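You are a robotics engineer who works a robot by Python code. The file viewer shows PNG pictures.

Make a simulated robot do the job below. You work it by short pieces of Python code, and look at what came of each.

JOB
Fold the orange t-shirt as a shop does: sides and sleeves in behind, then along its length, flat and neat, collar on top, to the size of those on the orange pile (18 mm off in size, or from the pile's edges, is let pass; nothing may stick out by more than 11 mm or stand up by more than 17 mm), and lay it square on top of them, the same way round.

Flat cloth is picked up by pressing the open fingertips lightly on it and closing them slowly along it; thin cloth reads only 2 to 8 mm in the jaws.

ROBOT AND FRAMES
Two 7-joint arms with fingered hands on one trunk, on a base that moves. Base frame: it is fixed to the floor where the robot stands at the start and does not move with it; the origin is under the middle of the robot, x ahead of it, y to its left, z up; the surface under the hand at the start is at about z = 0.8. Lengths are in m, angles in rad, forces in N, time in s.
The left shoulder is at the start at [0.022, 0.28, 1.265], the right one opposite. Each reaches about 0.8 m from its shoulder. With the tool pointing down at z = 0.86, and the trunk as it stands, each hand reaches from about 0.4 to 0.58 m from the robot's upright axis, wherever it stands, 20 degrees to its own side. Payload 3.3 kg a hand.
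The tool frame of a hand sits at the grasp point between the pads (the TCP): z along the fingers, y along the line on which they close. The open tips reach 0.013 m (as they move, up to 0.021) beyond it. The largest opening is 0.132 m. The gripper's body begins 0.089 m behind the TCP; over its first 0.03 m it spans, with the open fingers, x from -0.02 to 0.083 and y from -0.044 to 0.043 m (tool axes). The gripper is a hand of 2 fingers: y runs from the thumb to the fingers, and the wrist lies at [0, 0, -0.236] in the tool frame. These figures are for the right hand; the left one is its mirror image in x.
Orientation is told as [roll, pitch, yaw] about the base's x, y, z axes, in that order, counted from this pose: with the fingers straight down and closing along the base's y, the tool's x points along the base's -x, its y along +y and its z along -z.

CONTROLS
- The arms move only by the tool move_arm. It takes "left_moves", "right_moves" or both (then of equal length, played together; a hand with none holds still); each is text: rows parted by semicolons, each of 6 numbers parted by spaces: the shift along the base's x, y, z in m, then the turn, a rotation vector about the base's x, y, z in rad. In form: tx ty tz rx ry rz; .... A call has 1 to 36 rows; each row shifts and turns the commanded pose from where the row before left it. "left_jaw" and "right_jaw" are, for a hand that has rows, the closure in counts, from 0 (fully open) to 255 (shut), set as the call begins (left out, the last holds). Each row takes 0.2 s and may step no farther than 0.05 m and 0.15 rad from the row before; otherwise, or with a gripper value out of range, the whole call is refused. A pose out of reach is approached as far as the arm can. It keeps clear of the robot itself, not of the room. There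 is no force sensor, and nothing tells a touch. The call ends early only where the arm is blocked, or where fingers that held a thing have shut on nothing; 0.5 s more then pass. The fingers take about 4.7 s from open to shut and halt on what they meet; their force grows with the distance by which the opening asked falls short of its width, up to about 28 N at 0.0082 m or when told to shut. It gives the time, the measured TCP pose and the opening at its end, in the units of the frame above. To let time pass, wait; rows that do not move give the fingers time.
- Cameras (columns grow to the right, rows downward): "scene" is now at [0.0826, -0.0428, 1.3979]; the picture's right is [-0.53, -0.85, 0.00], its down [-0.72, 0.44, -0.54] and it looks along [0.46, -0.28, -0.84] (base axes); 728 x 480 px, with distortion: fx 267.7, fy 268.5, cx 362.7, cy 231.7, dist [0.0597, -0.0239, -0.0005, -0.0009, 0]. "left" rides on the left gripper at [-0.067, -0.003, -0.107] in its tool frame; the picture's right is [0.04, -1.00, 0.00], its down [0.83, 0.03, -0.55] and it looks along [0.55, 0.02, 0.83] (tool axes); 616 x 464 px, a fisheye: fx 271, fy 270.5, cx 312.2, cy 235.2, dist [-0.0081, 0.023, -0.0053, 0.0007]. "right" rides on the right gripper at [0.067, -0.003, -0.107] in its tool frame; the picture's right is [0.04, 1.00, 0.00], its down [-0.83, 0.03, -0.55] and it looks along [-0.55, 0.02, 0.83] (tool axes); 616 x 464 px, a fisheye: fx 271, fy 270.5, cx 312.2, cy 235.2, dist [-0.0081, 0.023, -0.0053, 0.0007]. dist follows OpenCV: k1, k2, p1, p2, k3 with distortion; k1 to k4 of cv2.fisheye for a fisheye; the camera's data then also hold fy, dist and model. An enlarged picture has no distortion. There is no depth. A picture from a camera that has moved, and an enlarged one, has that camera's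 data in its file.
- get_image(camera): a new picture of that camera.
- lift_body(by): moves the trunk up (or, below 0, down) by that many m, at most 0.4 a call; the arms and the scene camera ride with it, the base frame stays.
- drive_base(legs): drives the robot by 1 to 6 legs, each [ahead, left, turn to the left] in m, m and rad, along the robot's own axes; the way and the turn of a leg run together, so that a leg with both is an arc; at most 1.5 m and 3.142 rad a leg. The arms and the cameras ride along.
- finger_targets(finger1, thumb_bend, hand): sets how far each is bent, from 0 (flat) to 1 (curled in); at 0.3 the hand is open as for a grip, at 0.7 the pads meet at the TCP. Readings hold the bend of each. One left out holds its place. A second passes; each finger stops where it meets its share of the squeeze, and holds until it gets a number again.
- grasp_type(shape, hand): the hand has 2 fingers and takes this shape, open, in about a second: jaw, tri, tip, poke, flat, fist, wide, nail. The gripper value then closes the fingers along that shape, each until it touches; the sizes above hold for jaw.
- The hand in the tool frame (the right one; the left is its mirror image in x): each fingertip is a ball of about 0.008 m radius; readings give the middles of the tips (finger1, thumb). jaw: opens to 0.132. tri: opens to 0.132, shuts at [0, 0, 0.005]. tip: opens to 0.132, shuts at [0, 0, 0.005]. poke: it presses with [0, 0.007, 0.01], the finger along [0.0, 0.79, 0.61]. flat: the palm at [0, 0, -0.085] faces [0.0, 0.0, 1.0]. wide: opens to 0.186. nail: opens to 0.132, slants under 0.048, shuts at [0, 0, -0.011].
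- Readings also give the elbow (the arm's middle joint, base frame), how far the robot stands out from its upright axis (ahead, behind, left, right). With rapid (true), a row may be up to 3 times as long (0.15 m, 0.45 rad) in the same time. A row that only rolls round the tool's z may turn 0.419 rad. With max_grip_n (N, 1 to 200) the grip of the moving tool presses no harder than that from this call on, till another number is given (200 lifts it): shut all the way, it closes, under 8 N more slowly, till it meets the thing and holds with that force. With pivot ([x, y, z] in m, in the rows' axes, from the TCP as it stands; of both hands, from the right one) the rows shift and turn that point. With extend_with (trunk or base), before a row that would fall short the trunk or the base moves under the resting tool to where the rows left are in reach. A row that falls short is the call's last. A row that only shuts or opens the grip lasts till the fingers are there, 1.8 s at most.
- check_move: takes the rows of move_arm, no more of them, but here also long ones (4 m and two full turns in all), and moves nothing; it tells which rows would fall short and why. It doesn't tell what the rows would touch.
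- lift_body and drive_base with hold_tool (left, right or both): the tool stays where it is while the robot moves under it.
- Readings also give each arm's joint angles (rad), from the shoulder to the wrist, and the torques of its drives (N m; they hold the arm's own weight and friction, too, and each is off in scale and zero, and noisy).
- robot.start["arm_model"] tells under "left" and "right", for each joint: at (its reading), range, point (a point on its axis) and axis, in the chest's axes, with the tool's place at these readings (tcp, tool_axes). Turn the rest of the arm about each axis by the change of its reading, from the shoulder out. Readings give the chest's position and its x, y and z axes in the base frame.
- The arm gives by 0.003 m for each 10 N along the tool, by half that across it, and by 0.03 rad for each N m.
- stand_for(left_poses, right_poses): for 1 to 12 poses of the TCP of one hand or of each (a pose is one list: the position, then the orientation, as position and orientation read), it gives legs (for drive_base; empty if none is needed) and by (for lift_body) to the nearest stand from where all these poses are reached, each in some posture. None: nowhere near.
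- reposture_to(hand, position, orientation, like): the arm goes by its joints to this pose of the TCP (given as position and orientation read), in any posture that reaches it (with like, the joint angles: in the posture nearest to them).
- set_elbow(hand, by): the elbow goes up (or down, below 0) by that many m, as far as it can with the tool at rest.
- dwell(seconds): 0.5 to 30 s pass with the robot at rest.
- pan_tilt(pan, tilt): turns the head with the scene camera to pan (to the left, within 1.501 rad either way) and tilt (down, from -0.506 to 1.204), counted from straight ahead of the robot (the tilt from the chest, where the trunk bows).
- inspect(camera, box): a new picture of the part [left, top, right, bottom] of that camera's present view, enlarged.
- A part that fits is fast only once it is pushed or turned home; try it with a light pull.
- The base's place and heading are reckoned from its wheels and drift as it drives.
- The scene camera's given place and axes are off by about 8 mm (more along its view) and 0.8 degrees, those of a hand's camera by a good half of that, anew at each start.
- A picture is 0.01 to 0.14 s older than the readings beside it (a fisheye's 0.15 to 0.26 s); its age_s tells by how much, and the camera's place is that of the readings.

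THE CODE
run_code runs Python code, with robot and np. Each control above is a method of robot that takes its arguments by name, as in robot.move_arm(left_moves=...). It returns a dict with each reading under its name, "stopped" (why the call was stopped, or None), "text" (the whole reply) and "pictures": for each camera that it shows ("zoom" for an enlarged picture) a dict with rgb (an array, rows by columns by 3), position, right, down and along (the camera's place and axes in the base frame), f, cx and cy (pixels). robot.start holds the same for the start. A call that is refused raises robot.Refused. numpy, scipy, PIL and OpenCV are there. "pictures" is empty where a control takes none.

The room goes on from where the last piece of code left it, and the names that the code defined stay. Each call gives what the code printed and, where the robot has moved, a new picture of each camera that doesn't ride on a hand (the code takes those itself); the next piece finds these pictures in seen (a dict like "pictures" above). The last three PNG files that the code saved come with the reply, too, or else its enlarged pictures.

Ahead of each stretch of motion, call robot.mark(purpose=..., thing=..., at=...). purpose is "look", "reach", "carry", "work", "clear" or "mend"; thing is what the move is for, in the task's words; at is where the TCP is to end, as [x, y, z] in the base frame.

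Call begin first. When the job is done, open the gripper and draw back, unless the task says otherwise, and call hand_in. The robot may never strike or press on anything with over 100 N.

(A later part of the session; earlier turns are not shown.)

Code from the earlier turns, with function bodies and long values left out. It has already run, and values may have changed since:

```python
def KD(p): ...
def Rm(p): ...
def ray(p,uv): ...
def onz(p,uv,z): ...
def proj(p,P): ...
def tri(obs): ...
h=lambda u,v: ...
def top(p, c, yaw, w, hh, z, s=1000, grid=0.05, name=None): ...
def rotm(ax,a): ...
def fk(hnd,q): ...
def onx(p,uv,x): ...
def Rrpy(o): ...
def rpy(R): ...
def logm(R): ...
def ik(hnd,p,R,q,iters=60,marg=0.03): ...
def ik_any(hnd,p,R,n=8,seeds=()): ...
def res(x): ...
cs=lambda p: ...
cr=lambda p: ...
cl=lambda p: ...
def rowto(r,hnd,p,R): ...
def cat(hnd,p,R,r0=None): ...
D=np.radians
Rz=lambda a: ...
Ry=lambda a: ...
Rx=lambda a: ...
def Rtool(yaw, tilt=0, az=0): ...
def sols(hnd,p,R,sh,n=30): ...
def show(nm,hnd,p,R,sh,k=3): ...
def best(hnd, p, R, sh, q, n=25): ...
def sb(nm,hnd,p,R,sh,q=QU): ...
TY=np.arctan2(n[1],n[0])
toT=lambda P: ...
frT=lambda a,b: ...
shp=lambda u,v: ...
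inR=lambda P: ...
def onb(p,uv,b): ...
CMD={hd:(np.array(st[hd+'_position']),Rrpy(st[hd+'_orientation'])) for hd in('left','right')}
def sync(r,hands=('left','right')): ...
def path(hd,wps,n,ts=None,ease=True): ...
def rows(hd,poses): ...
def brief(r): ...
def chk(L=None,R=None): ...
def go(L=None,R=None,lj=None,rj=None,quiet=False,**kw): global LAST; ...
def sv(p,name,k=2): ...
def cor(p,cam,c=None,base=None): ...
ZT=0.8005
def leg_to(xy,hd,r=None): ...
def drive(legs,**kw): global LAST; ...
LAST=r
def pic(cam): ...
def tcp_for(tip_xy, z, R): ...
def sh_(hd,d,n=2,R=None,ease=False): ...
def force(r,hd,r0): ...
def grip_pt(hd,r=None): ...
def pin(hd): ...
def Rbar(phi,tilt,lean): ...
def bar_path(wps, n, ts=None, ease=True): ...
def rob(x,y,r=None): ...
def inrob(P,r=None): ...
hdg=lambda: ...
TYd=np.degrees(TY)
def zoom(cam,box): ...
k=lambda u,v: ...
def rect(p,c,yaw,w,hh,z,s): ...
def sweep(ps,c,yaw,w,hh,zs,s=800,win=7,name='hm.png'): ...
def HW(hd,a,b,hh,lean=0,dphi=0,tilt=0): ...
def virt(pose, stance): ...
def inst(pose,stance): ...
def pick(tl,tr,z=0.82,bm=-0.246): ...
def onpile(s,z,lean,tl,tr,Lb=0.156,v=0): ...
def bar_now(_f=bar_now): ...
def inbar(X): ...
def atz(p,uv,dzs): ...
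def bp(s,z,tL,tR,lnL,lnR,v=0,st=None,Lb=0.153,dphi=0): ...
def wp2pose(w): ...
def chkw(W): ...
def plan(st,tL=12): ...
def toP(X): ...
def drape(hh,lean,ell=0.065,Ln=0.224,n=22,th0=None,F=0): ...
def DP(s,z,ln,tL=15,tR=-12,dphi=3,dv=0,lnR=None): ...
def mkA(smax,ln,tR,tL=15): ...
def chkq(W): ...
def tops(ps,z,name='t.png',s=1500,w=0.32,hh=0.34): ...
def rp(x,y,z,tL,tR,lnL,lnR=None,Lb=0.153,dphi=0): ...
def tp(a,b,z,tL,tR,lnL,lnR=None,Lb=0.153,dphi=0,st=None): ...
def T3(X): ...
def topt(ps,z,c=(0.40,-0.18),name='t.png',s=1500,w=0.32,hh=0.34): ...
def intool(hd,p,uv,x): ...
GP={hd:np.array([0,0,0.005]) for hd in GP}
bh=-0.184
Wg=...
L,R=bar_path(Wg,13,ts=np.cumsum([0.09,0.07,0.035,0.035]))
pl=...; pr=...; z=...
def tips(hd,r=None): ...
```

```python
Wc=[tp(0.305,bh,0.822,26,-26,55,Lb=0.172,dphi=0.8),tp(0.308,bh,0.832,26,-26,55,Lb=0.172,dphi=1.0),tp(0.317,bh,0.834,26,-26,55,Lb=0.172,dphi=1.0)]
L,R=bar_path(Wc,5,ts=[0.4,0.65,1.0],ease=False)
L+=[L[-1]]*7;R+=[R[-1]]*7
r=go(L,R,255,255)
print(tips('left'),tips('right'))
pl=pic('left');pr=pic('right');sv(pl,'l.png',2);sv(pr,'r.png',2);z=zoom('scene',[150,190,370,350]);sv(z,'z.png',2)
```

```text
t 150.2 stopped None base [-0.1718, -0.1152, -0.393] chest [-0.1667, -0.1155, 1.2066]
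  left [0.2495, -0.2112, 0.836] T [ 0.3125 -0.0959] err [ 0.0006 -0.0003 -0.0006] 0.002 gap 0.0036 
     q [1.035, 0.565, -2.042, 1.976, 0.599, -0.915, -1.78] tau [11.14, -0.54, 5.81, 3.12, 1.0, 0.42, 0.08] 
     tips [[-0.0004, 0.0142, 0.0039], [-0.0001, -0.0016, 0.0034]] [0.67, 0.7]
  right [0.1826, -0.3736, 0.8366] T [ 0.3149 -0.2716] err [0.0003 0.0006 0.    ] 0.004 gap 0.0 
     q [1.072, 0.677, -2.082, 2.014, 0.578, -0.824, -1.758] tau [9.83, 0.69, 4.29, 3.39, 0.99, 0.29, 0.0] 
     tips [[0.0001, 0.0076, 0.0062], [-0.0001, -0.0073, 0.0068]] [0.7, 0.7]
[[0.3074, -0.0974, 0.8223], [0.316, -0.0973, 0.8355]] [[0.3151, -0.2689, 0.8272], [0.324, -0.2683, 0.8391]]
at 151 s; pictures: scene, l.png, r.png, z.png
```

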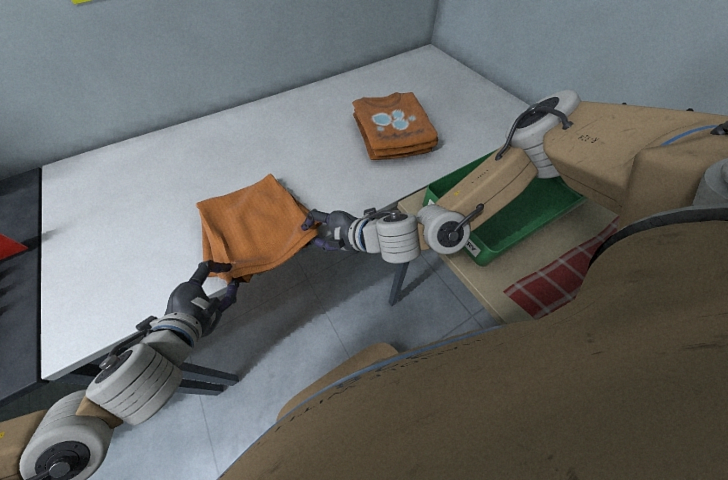

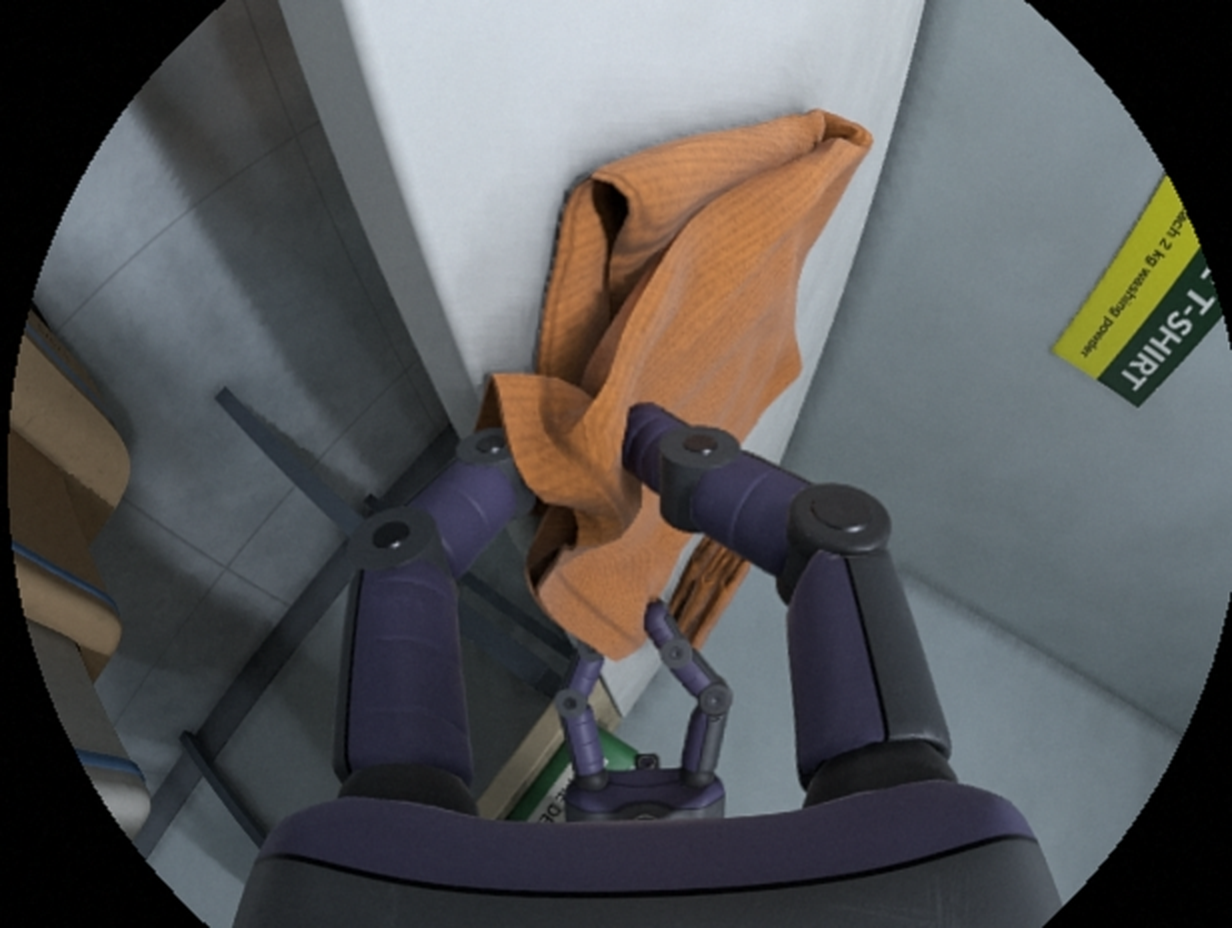

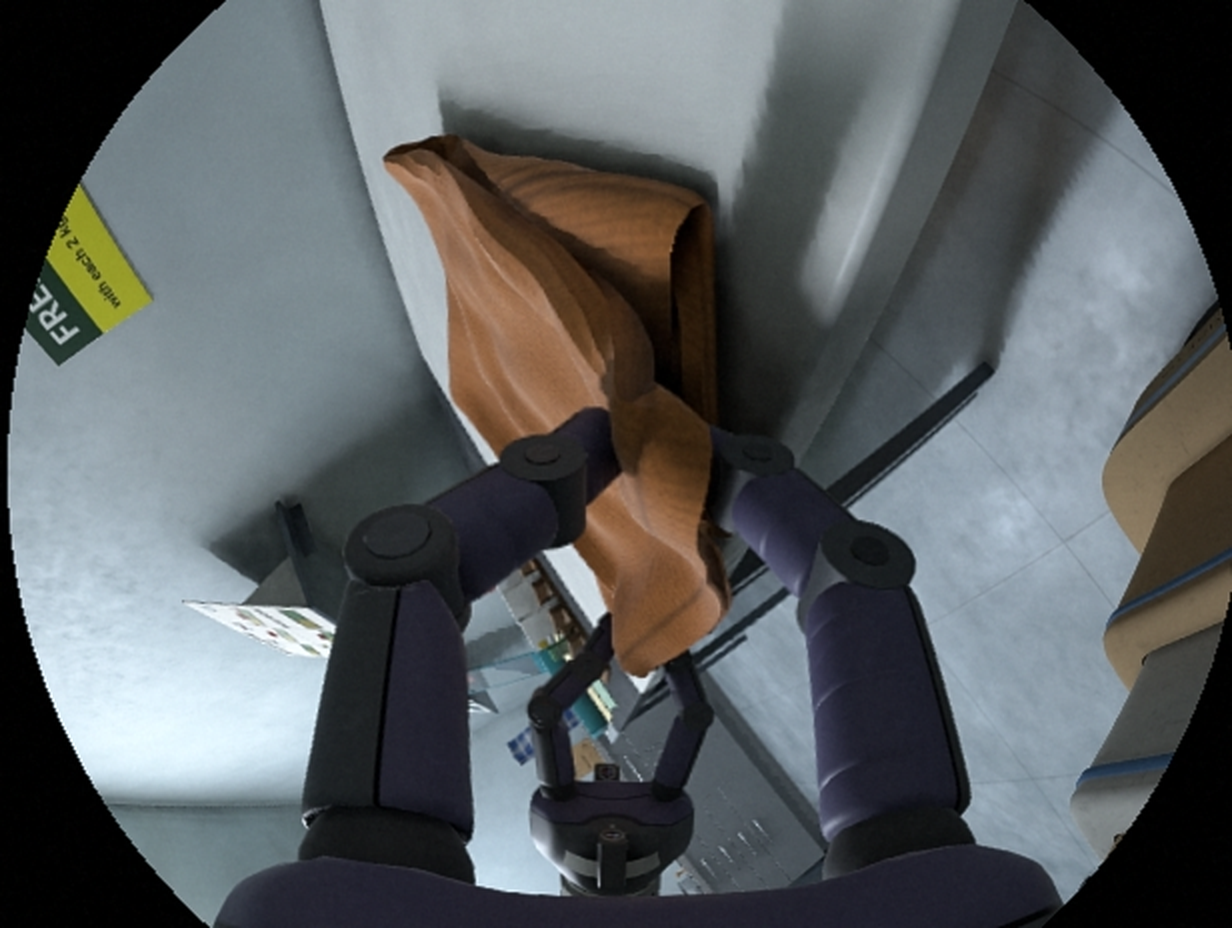

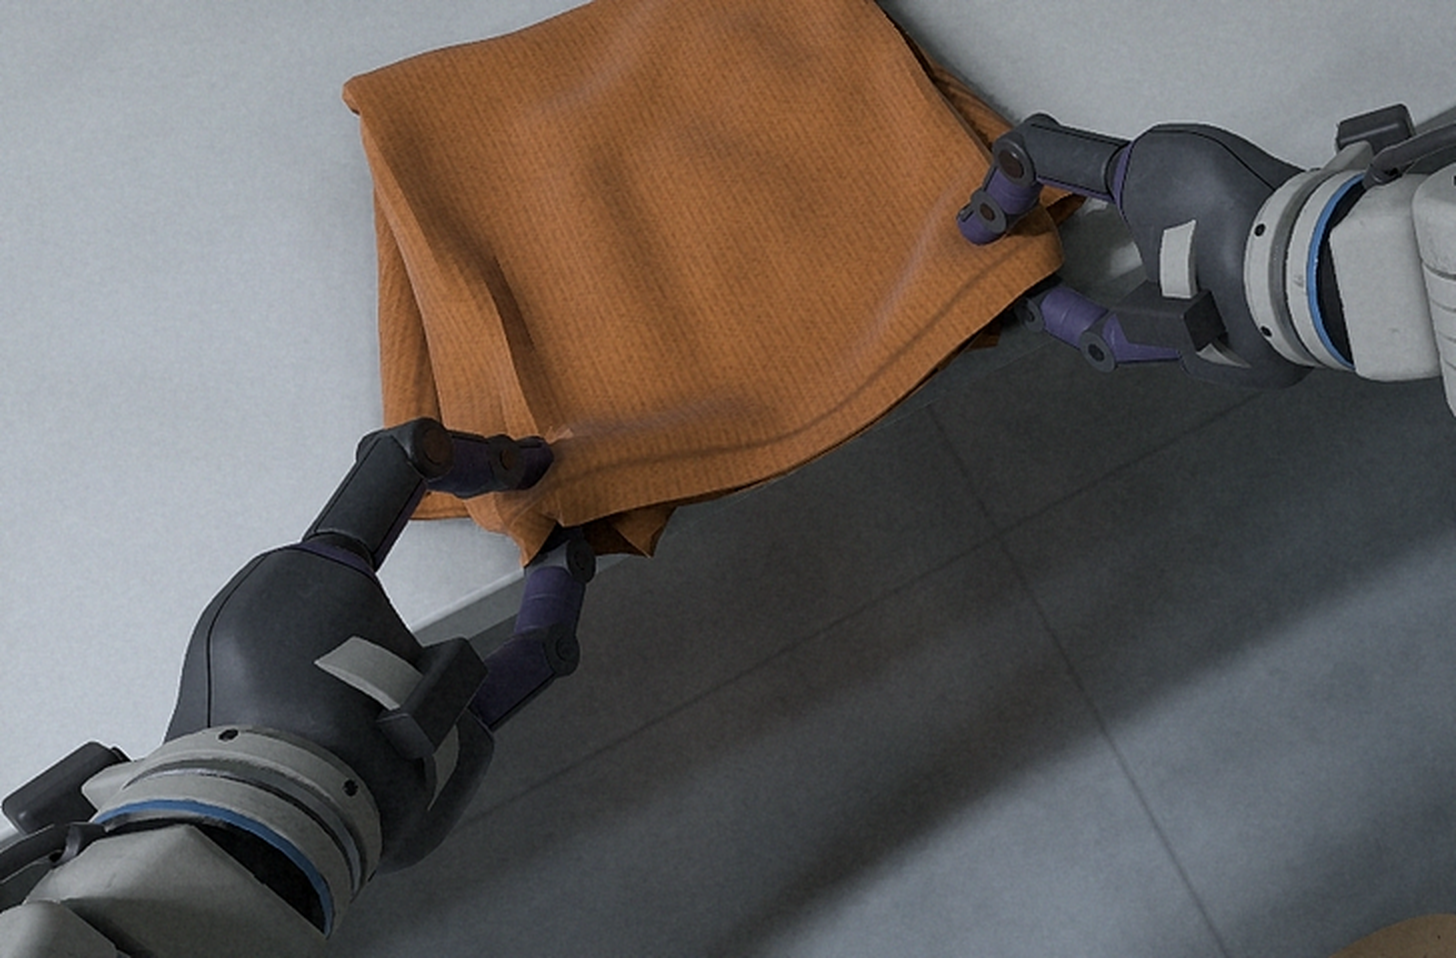

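```python
GP={hd:grip_pt(hd) for hd in GP};print(GP,bar_now(),T3(pin('left')),T3(pin('right')))
Lb=bar_now()[4]
Wo=[tp(0.335,bh,0.895,24,-24,50,Lb=Lb,dphi=2),tp(0.385,bh,0.965,20,-20,35,Lb=Lb,dphi=2)]
L,R=bar_path(Wo,10,ts=[0.07,0.155])
if chk(L,R):
    robot.mark(purpose='work',thing='orange t-shirt: open the hem half to get at the sleeves',at=[*map(float,frT(0.725,bh)),0.82])
    r=go(L,R)
    pl=pic('left');pr=pic('right');sv(pl,'l.png',2);sv(pr,'r.png',2);z=zoom('scene',[110,130,370,330]);sv(z,'z.png',2)
```

```text
{'left': array([-0.0003,  0.0063,  0.0036]), 'right': array([0.    , 0.0001, 0.0065])} [   0.2176   -0.2926    0.8313 -110.3401    0.1722   27.5038  -24.4867
   54.4639   55.4951] [ 0.311  -0.0973  0.8295] [ 0.3195 -0.2693  0.8331]
every row is in reach
left fingertips at the last pose, as now bent (base frame): [[0.307, -0.239, 0.96], [0.319, -0.244, 0.969]]
right fingertips at the last pose, as now bent (base frame): [[0.244, -0.399, 0.961], [0.256, -0.403, 0.97]]
t 152.9 stopped None base [-0.1719, -0.1151, -0.393] chest [-0.1653, -0.116, 1.2064]
  left [0.317, -0.2406, 0.9712] T [ 0.3861 -0.0964] err [ 0.0011 -0.     -0.0003] 0.005 gap 0.0036 
     q [1.473, 0.398, -1.342, 1.799, -1.258, -0.564, -0.429] tau [14.73, -1.46, 7.04, 0.67, 0.69, -0.22, 0.09] 
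     tips [[-0.0004, 0.0142, 0.0039], [-0.0001, -0.0016, 0.0034]] [0.67, 0.7]
  right [0.2469, -0.4016, 0.9703] T [ 0.3851 -0.272 ] err [0.0005 0.0003 0.0002] 0.002 gap 0.0 
     q [1.73, 0.55, -1.733, 1.908, -0.923, -0.393, -0.44] tau [13.52, -1.5, 5.32, 0.03, 0.61, -0.4, 0.05] 
     tips [[-0.0006, 0.0094, 0.0062], [0.0003, -0.0074, 0.0044]] [0.69, 0.7]
at 153 s; pictures: scene, l.png, r.png, z.png
```

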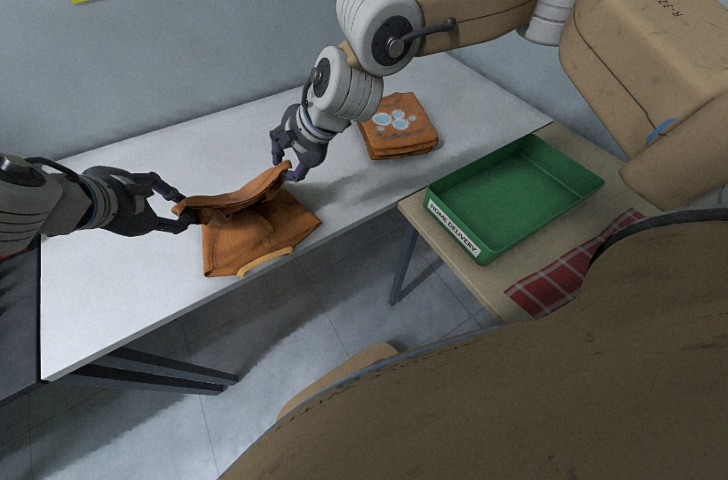

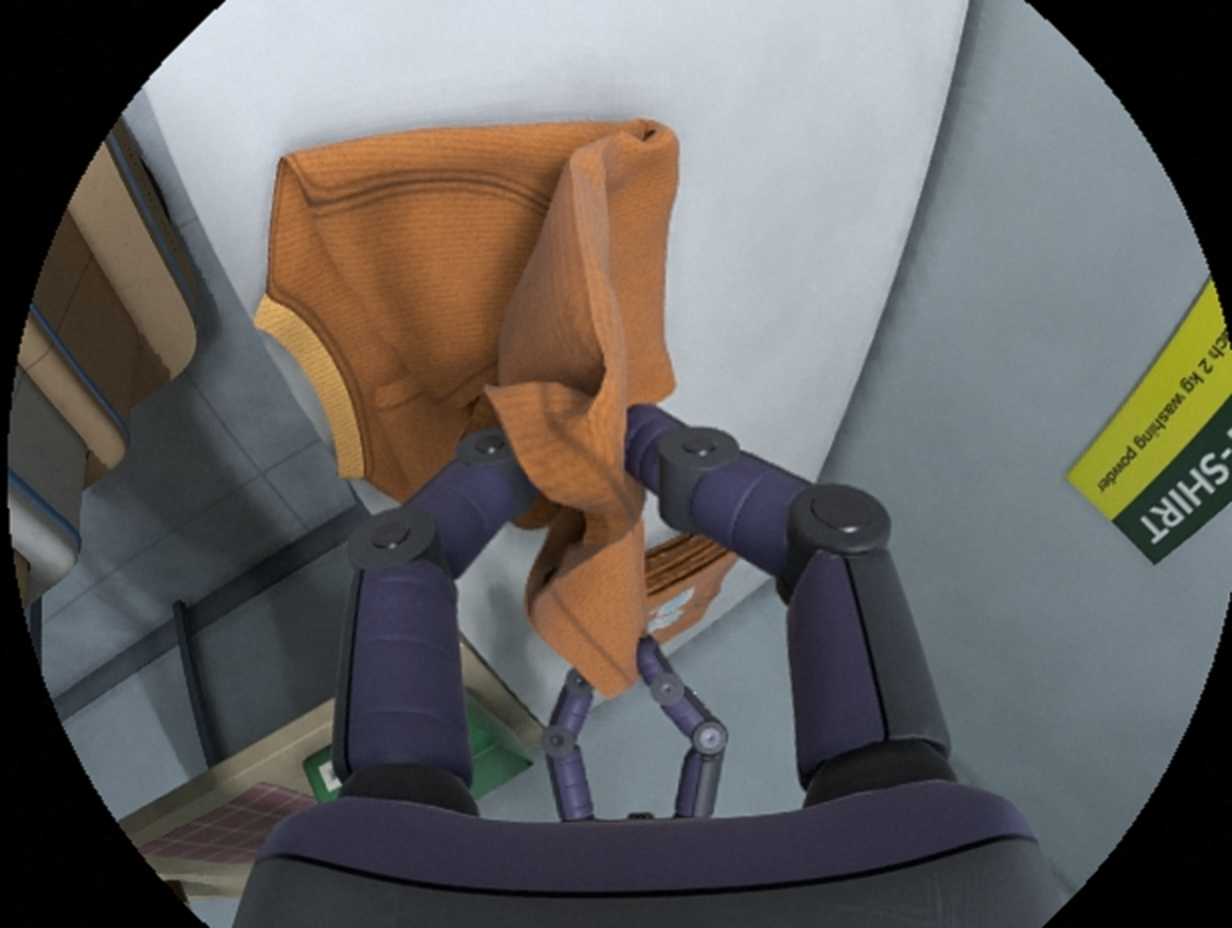

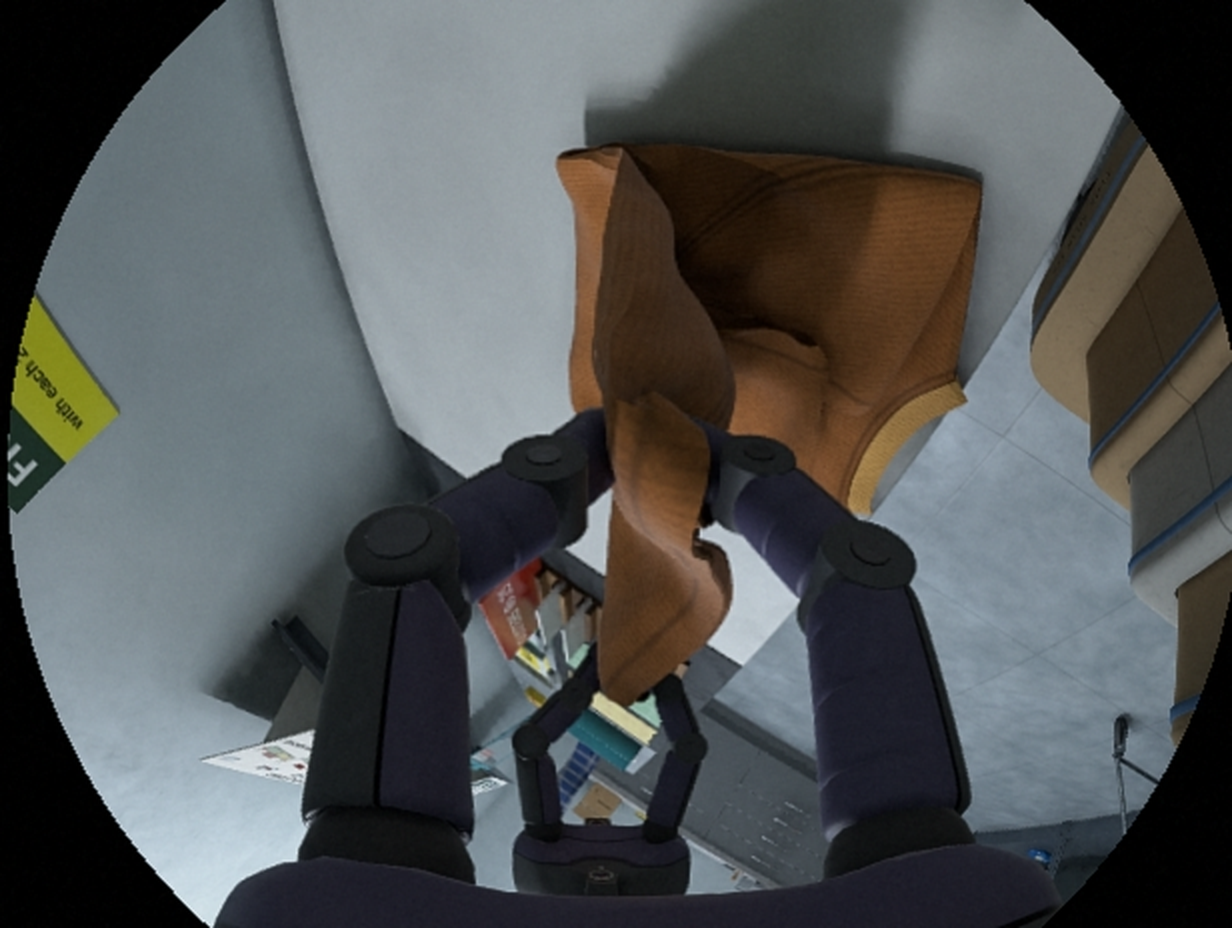

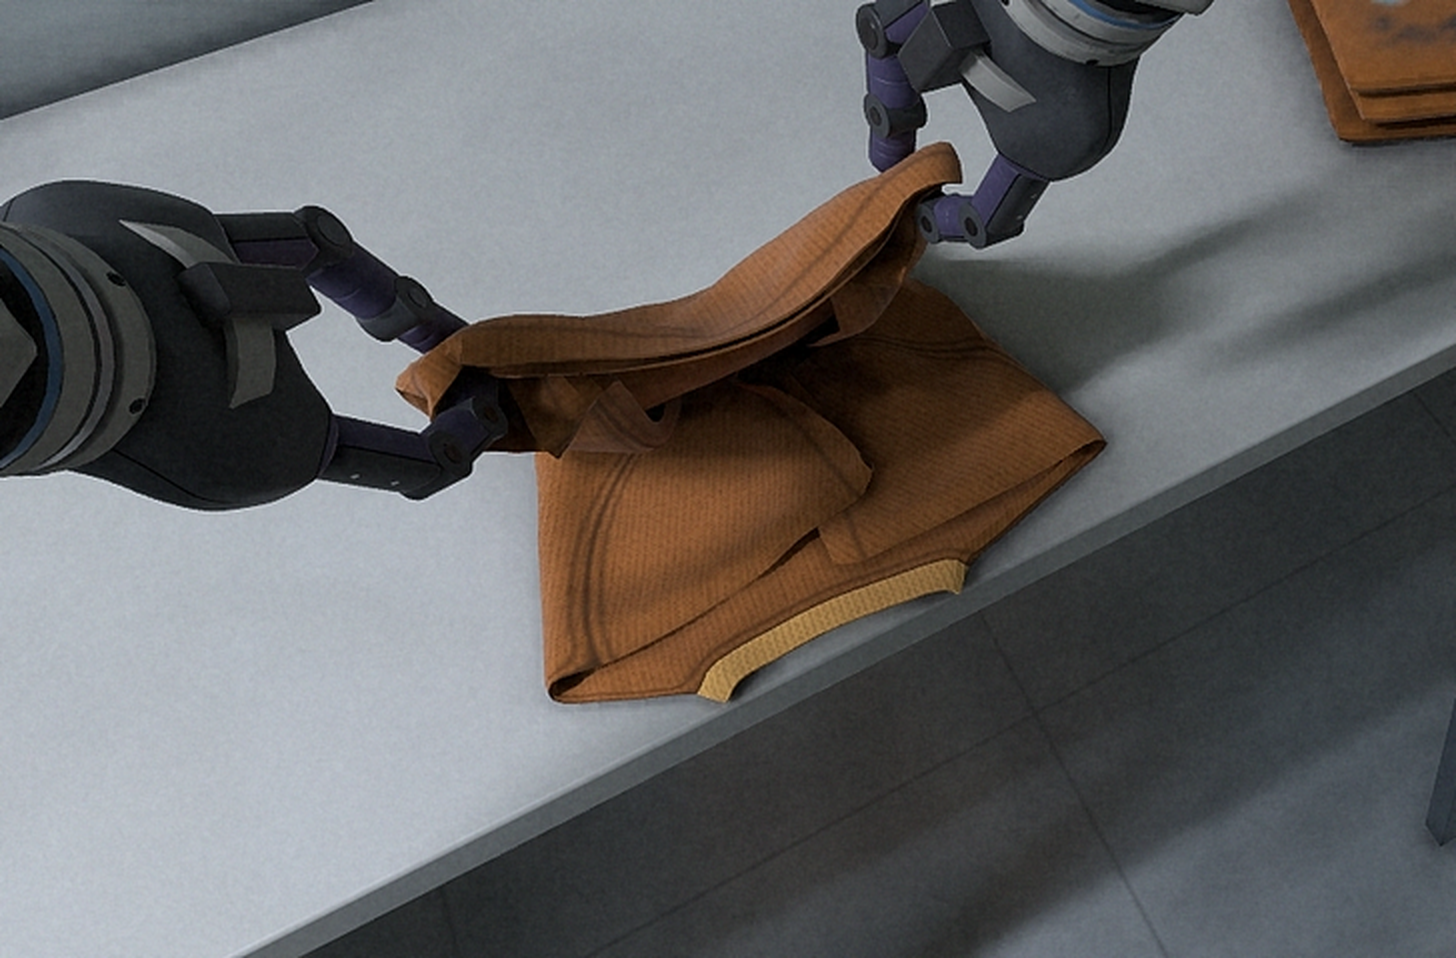

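```python
r=robot.lift_body(by=-0.08);LAST=r;sync(r);brief(r)
r=drive([leg_to(frT(0.178,-0.176),TY+D(0.7))])
print(T3(pin('left')),T3(pin('right')))
pl=pic('left');pr=pic('right');sv(pl,'l.png',2);sv(pr,'r.png',2);ps_=pic('scene');sv(ps_,'s.png',2)
```

```text
t 155.0 stopped None base [-0.1718, -0.1152, -0.393] chest [-0.1608, -0.1181, 1.1265]
  left [0.3167, -0.241, 0.892] T [ 0.386  -0.0969] err [0. 0. 0.] 0.000 gap 0.0036 
     q [1.428, 0.382, -1.23, 1.813, -1.353, -0.614, -0.435] tau [14.08, -1.49, 6.79, 0.96, 0.8, -0.32, -0.01] 
     tips [[-0.0004, 0.0142, 0.0039], [-0.0001, -0.0016, 0.0034]] [0.67, 0.7]
  right [0.2468, -0.4013, 0.891] T [ 0.3848 -0.2717] err [0. 0. 0.] 0.000 gap 0.0 
     q [1.491, 0.55, -1.337, 1.901, -1.203, -0.499, -0.525] tau [13.09, -1.16, 5.33, 0.65, 0.79, -0.4, -0.01] 
     tips [[-0.0006, 0.0094, 0.0062], [0.0003, -0.0074, 0.0044]] [0.69, 0.7]
t 157.9 stopped None base [0.0894, -0.2283, -0.394] chest [0.1038, -0.2351, 1.1265]
  left [0.5812, -0.3569, 0.8916] T [ 0.6748 -0.0993] err [0. 0. 0.] 0.000 gap 0.0036 
     q [1.426, 0.382, -1.232, 1.815, -1.353, -0.616, -0.433] tau [14.07, -1.26, 7.16, 0.77, 0.78, -0.18, -0.02] 
     tips [[-0.0004, 0.0142, 0.0039], [-0.0001, -0.0016, 0.0034]] [0.67, 0.7]
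  right [0.5113, -0.5175, 0.8905] T [ 0.6737 -0.2744] err [0. 0. 0.] 0.000 gap 0.0 
     q [1.489, 0.55, -1.339, 1.904, -1.203, -0.501, -0.522] tau [13.13, -1.2, 5.55, 0.76, 0.8, -0.25, -0.01] 
     tips [[-0.0006, 0.0094, 0.0062], [0.0003, -0.0074, 0.0044]] [0.69, 0.7]
base T [ 0.1721 -0.1747] 0.6073304258268548
[ 0.6717 -0.1004  0.8851] [ 0.677  -0.2721  0.8854]
at 158 s; pictures: scene, l.png, r.png, s.png
```

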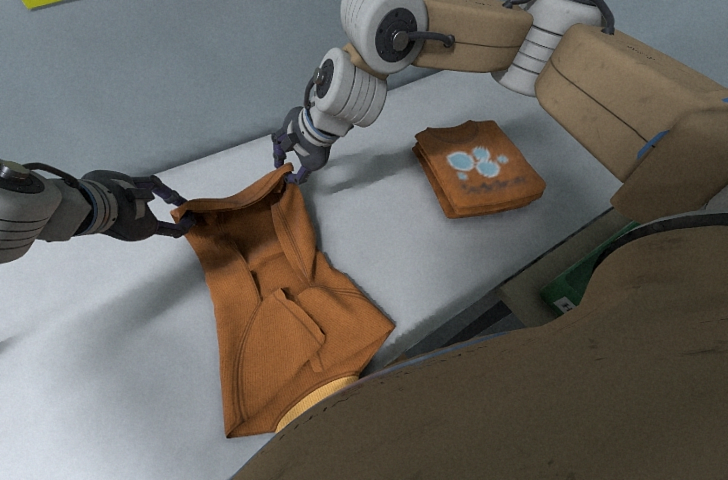

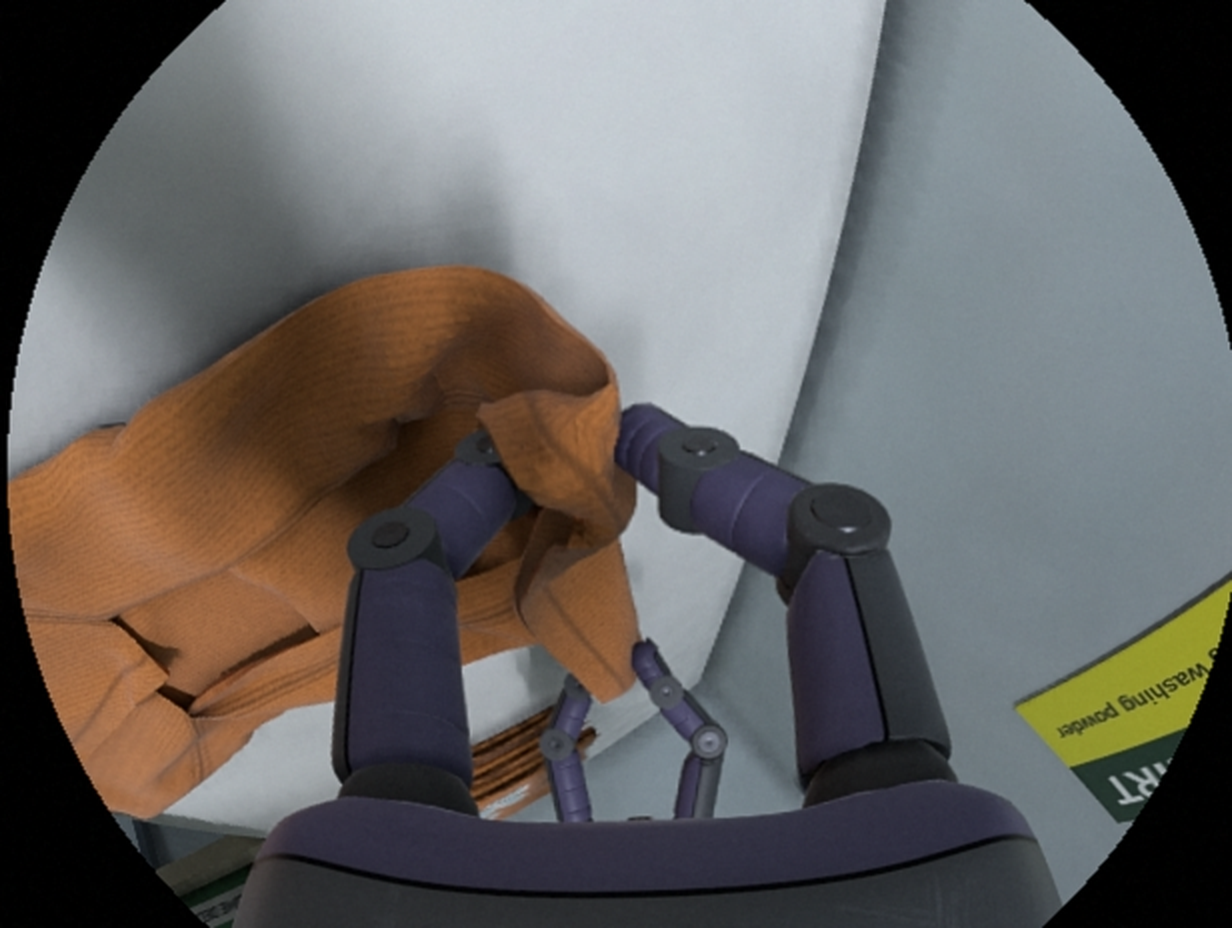

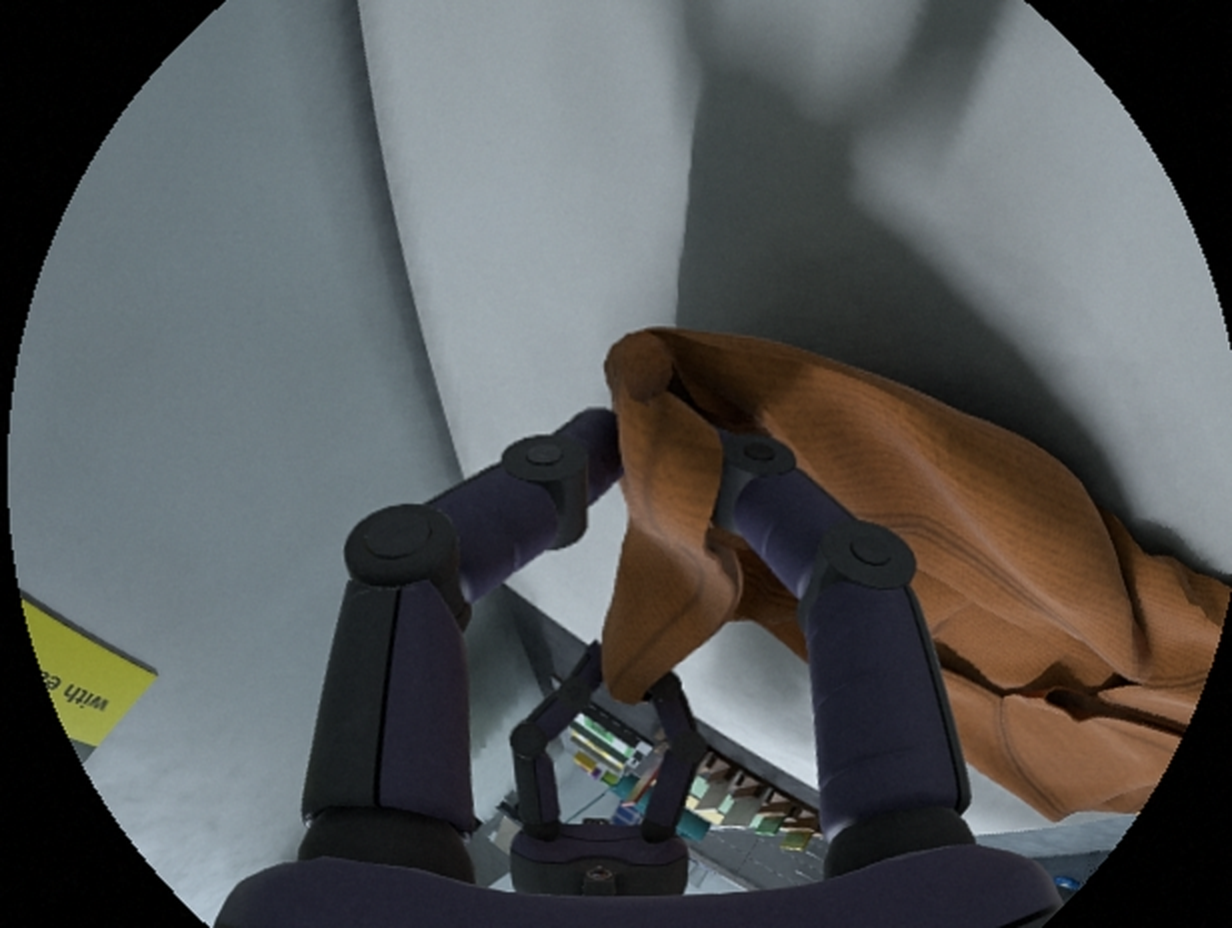

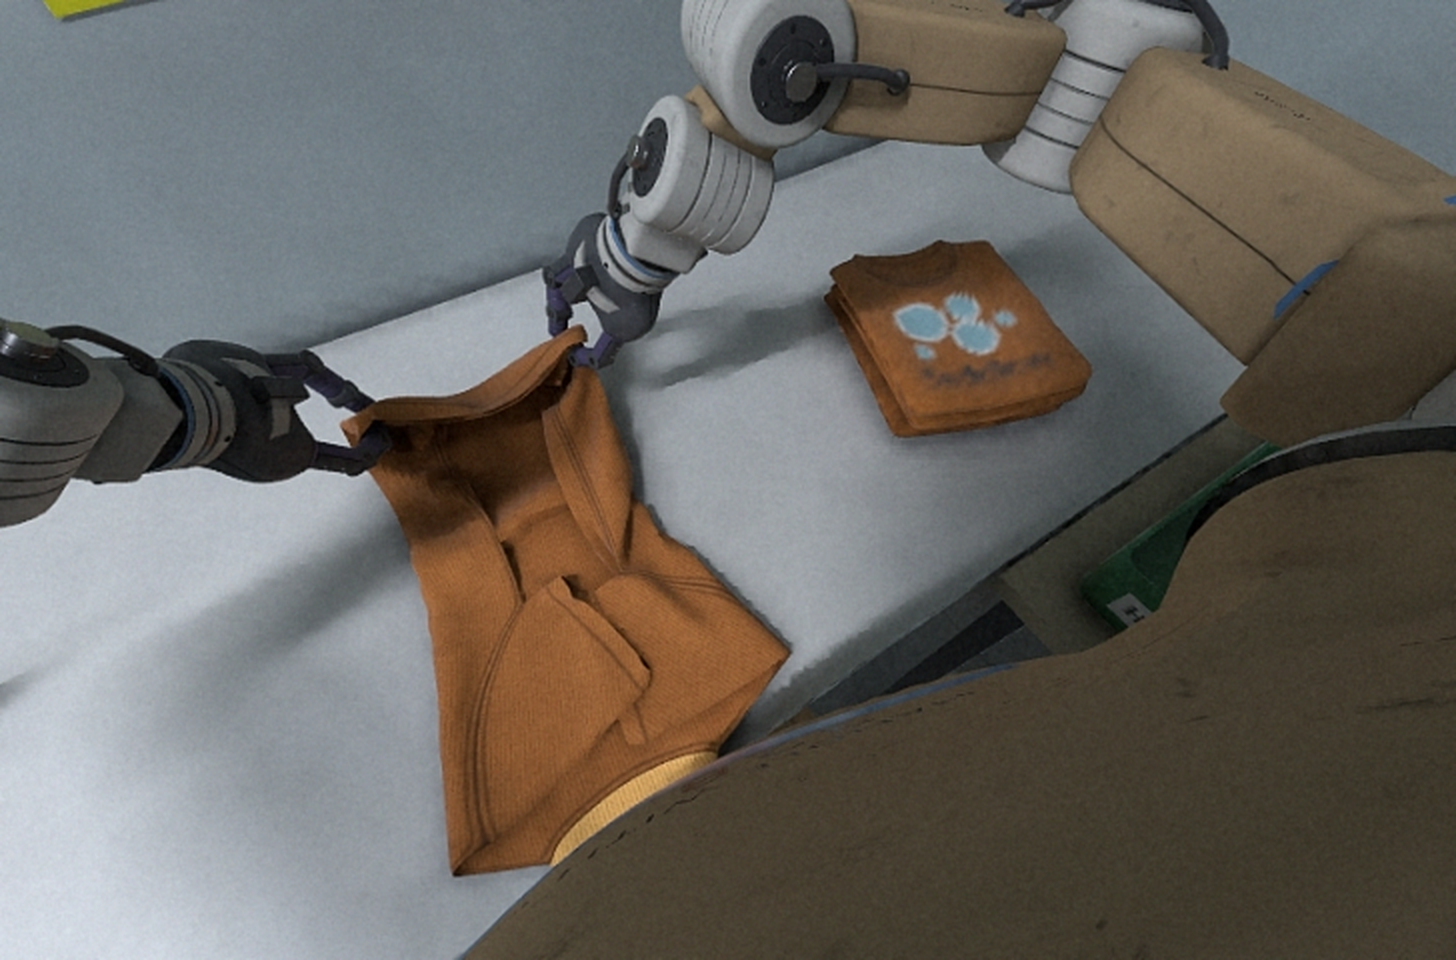

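```python
Wo=[tp(0.712,bh-0.001,0.862,20,-20,32,Lb=Lb,dphi=1.5),tp(0.742,bh-0.001,0.834,20,-20,28,Lb=Lb+0.003,dphi=1.5)]
L,R=bar_path(Wo,9,ts=[0.045,0.085])
if chk(L,R):
    r=go(L,R)
    pl=pic('left');pr=pic('right');sv(pl,'l.png',2);sv(pr,'r.png',2);z=zoom('scene',[140,150,430,450]);sv(z,'z.png',2)
```

```text
every row is in reach
left fingertips at the last pose, as now bent (base frame): [[0.636, -0.379, 0.83], [0.649, -0.384, 0.837]]
right fingertips at the last pose, as now bent (base frame): [[0.57, -0.542, 0.83], [0.584, -0.547, 0.839]]
t 160.3 stopped None base [0.089, -0.2281, -0.394] chest [0.1043, -0.2351, 1.1264]
  left [0.646, -0.381, 0.8394] T [ 0.7438 -0.0959] err [ 0.0004  0.0002 -0.0007] 0.003 gap 0.0036 
     q [1.428, 0.293, -1.337, 1.285, -1.082, -0.38, -0.85] tau [16.71, -1.42, 7.0, 1.01, 0.96, 0.12, 0.0] 
     tips [[-0.0004, 0.0142, 0.0039], [-0.0001, -0.0016, 0.0034]] [0.67, 0.7]
  right [0.5744, -0.5444, 0.8391] T [ 0.7423 -0.2743] err [ 0.0009  0.0002 -0.0004] 0.003 gap 0.0 
     q [1.45, 0.407, -1.388, 1.367, -1.052, -0.307, -0.869] tau [15.32, -0.14, 5.28, 1.69, 0.89, -0.24, 0.03] 
     tips [[-0.0006, 0.0094, 0.0062], [0.0003, -0.0074, 0.0044]] [0.69, 0.7]
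at 161 s; pictures: scene, l.png, r.png, z.png
```

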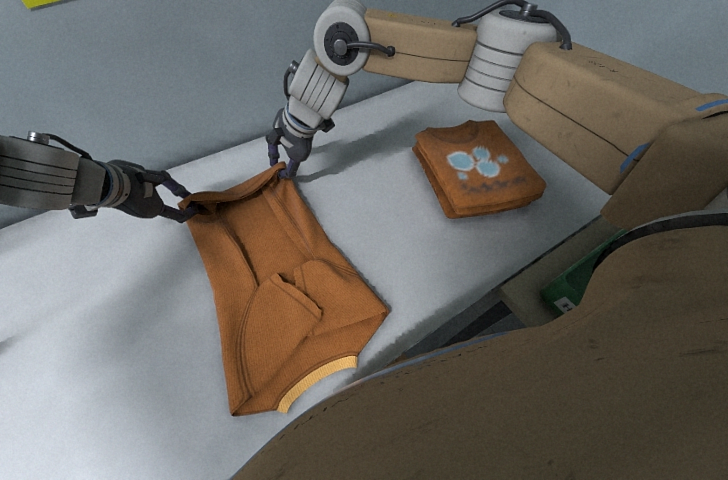

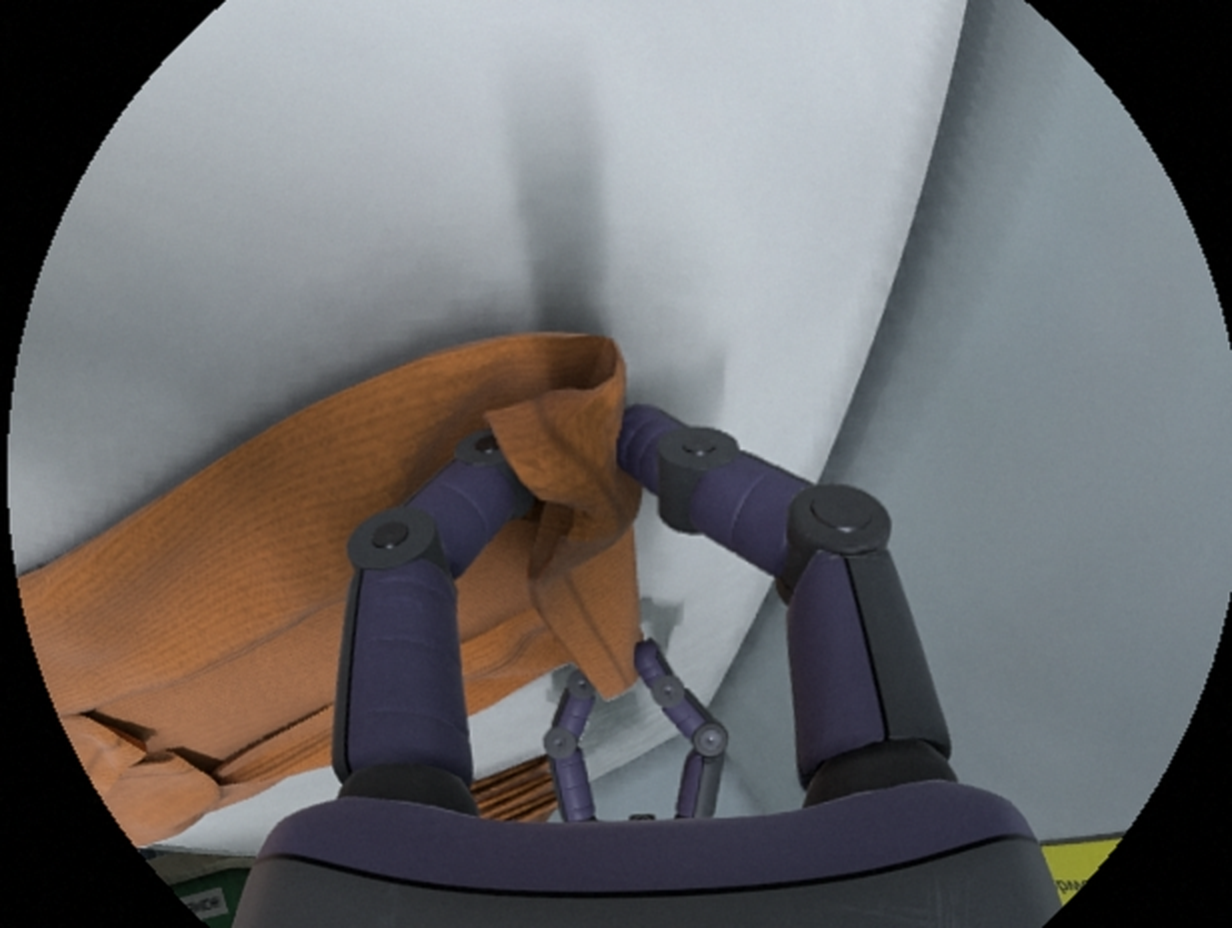

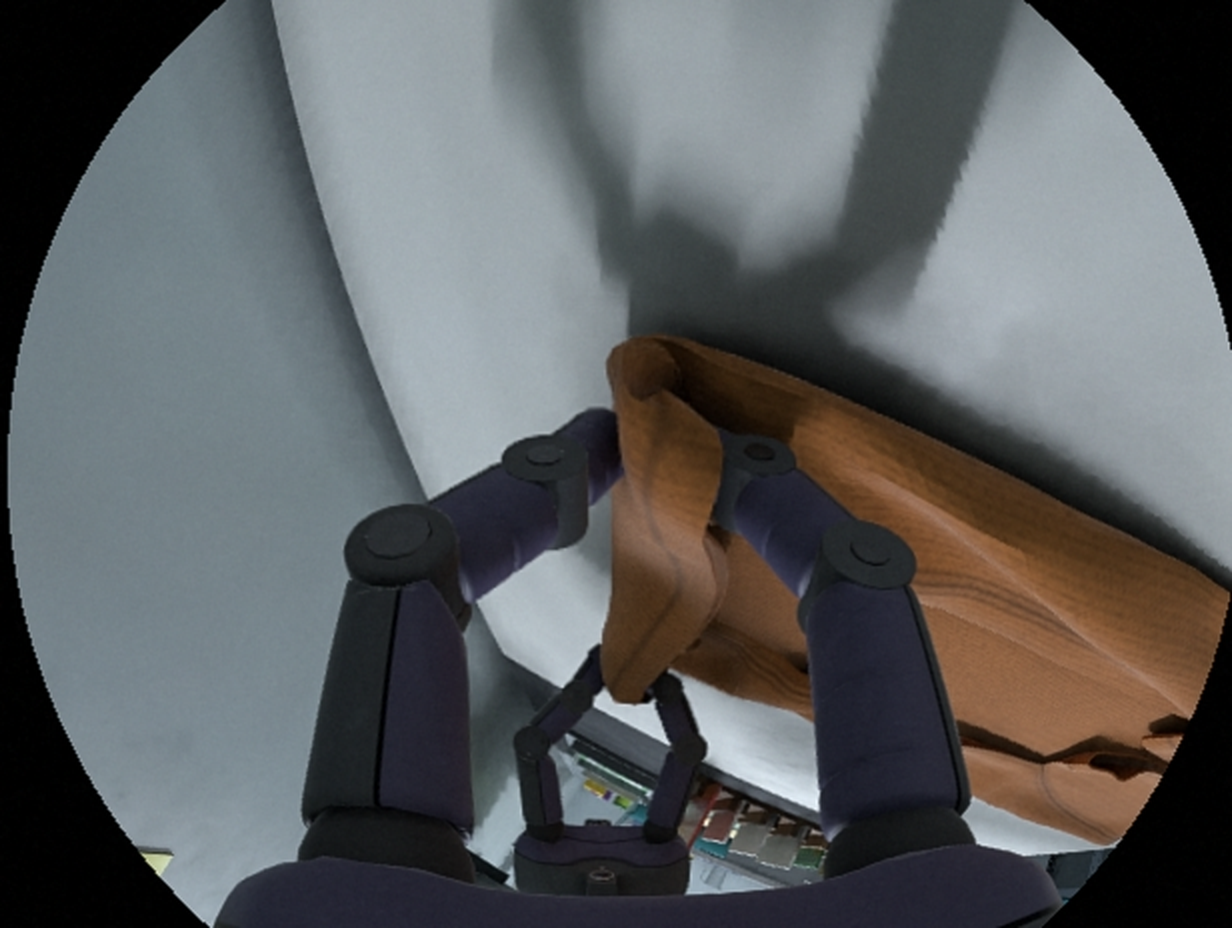

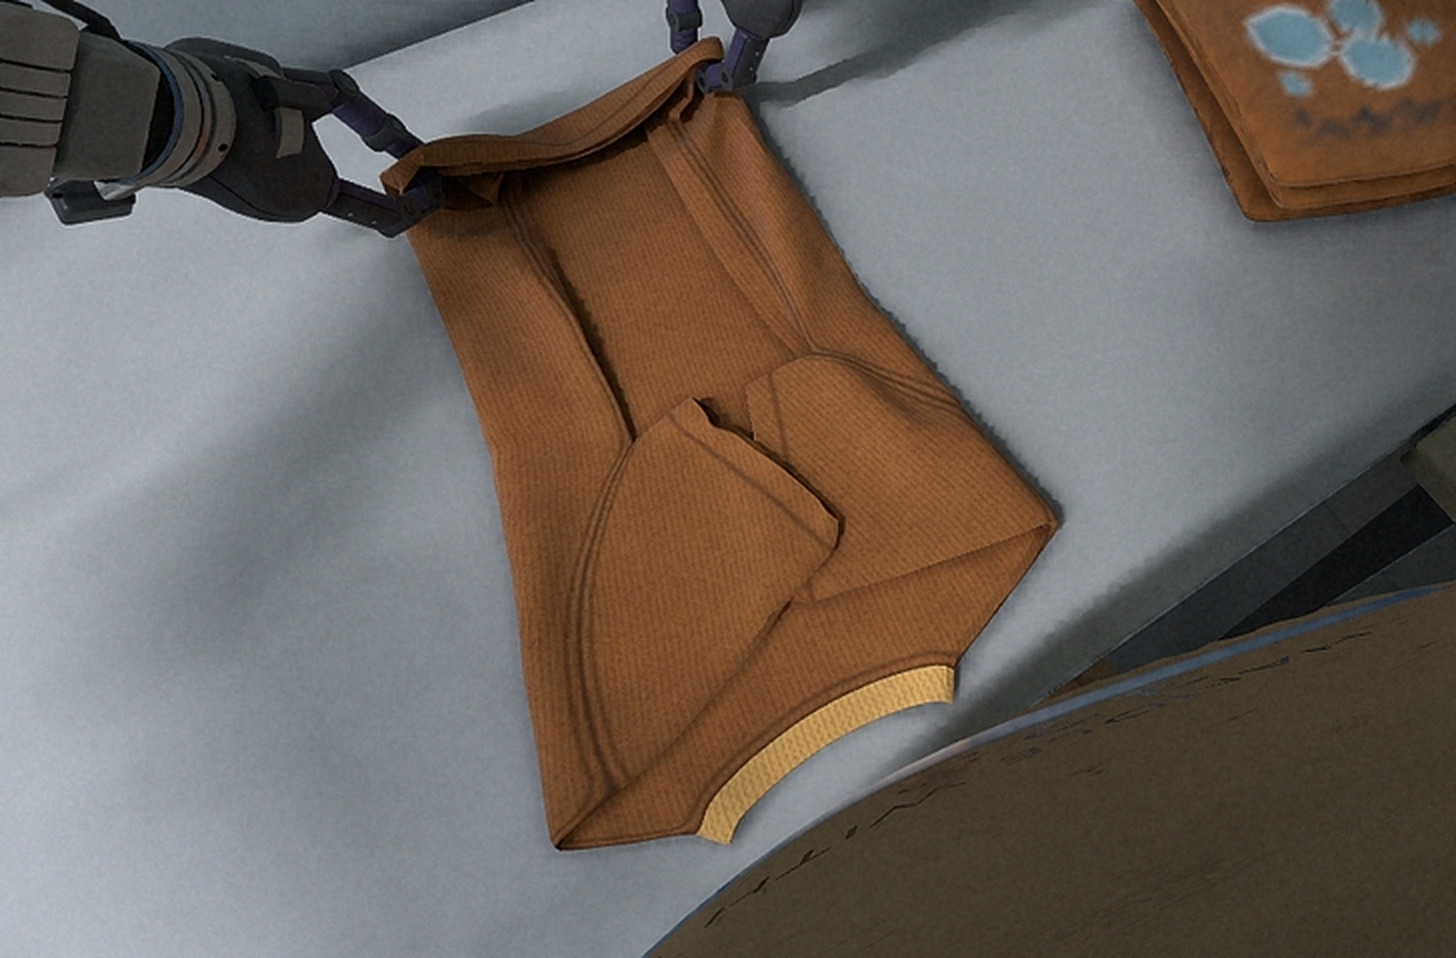

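```python
ZO=z
I=top(z,frT(0.55,-0.18),TY,0.36,0.54,0.808,s=2000,grid=0.05,name='t.png')
```

```text
at 161 s; pictures: t.png
```

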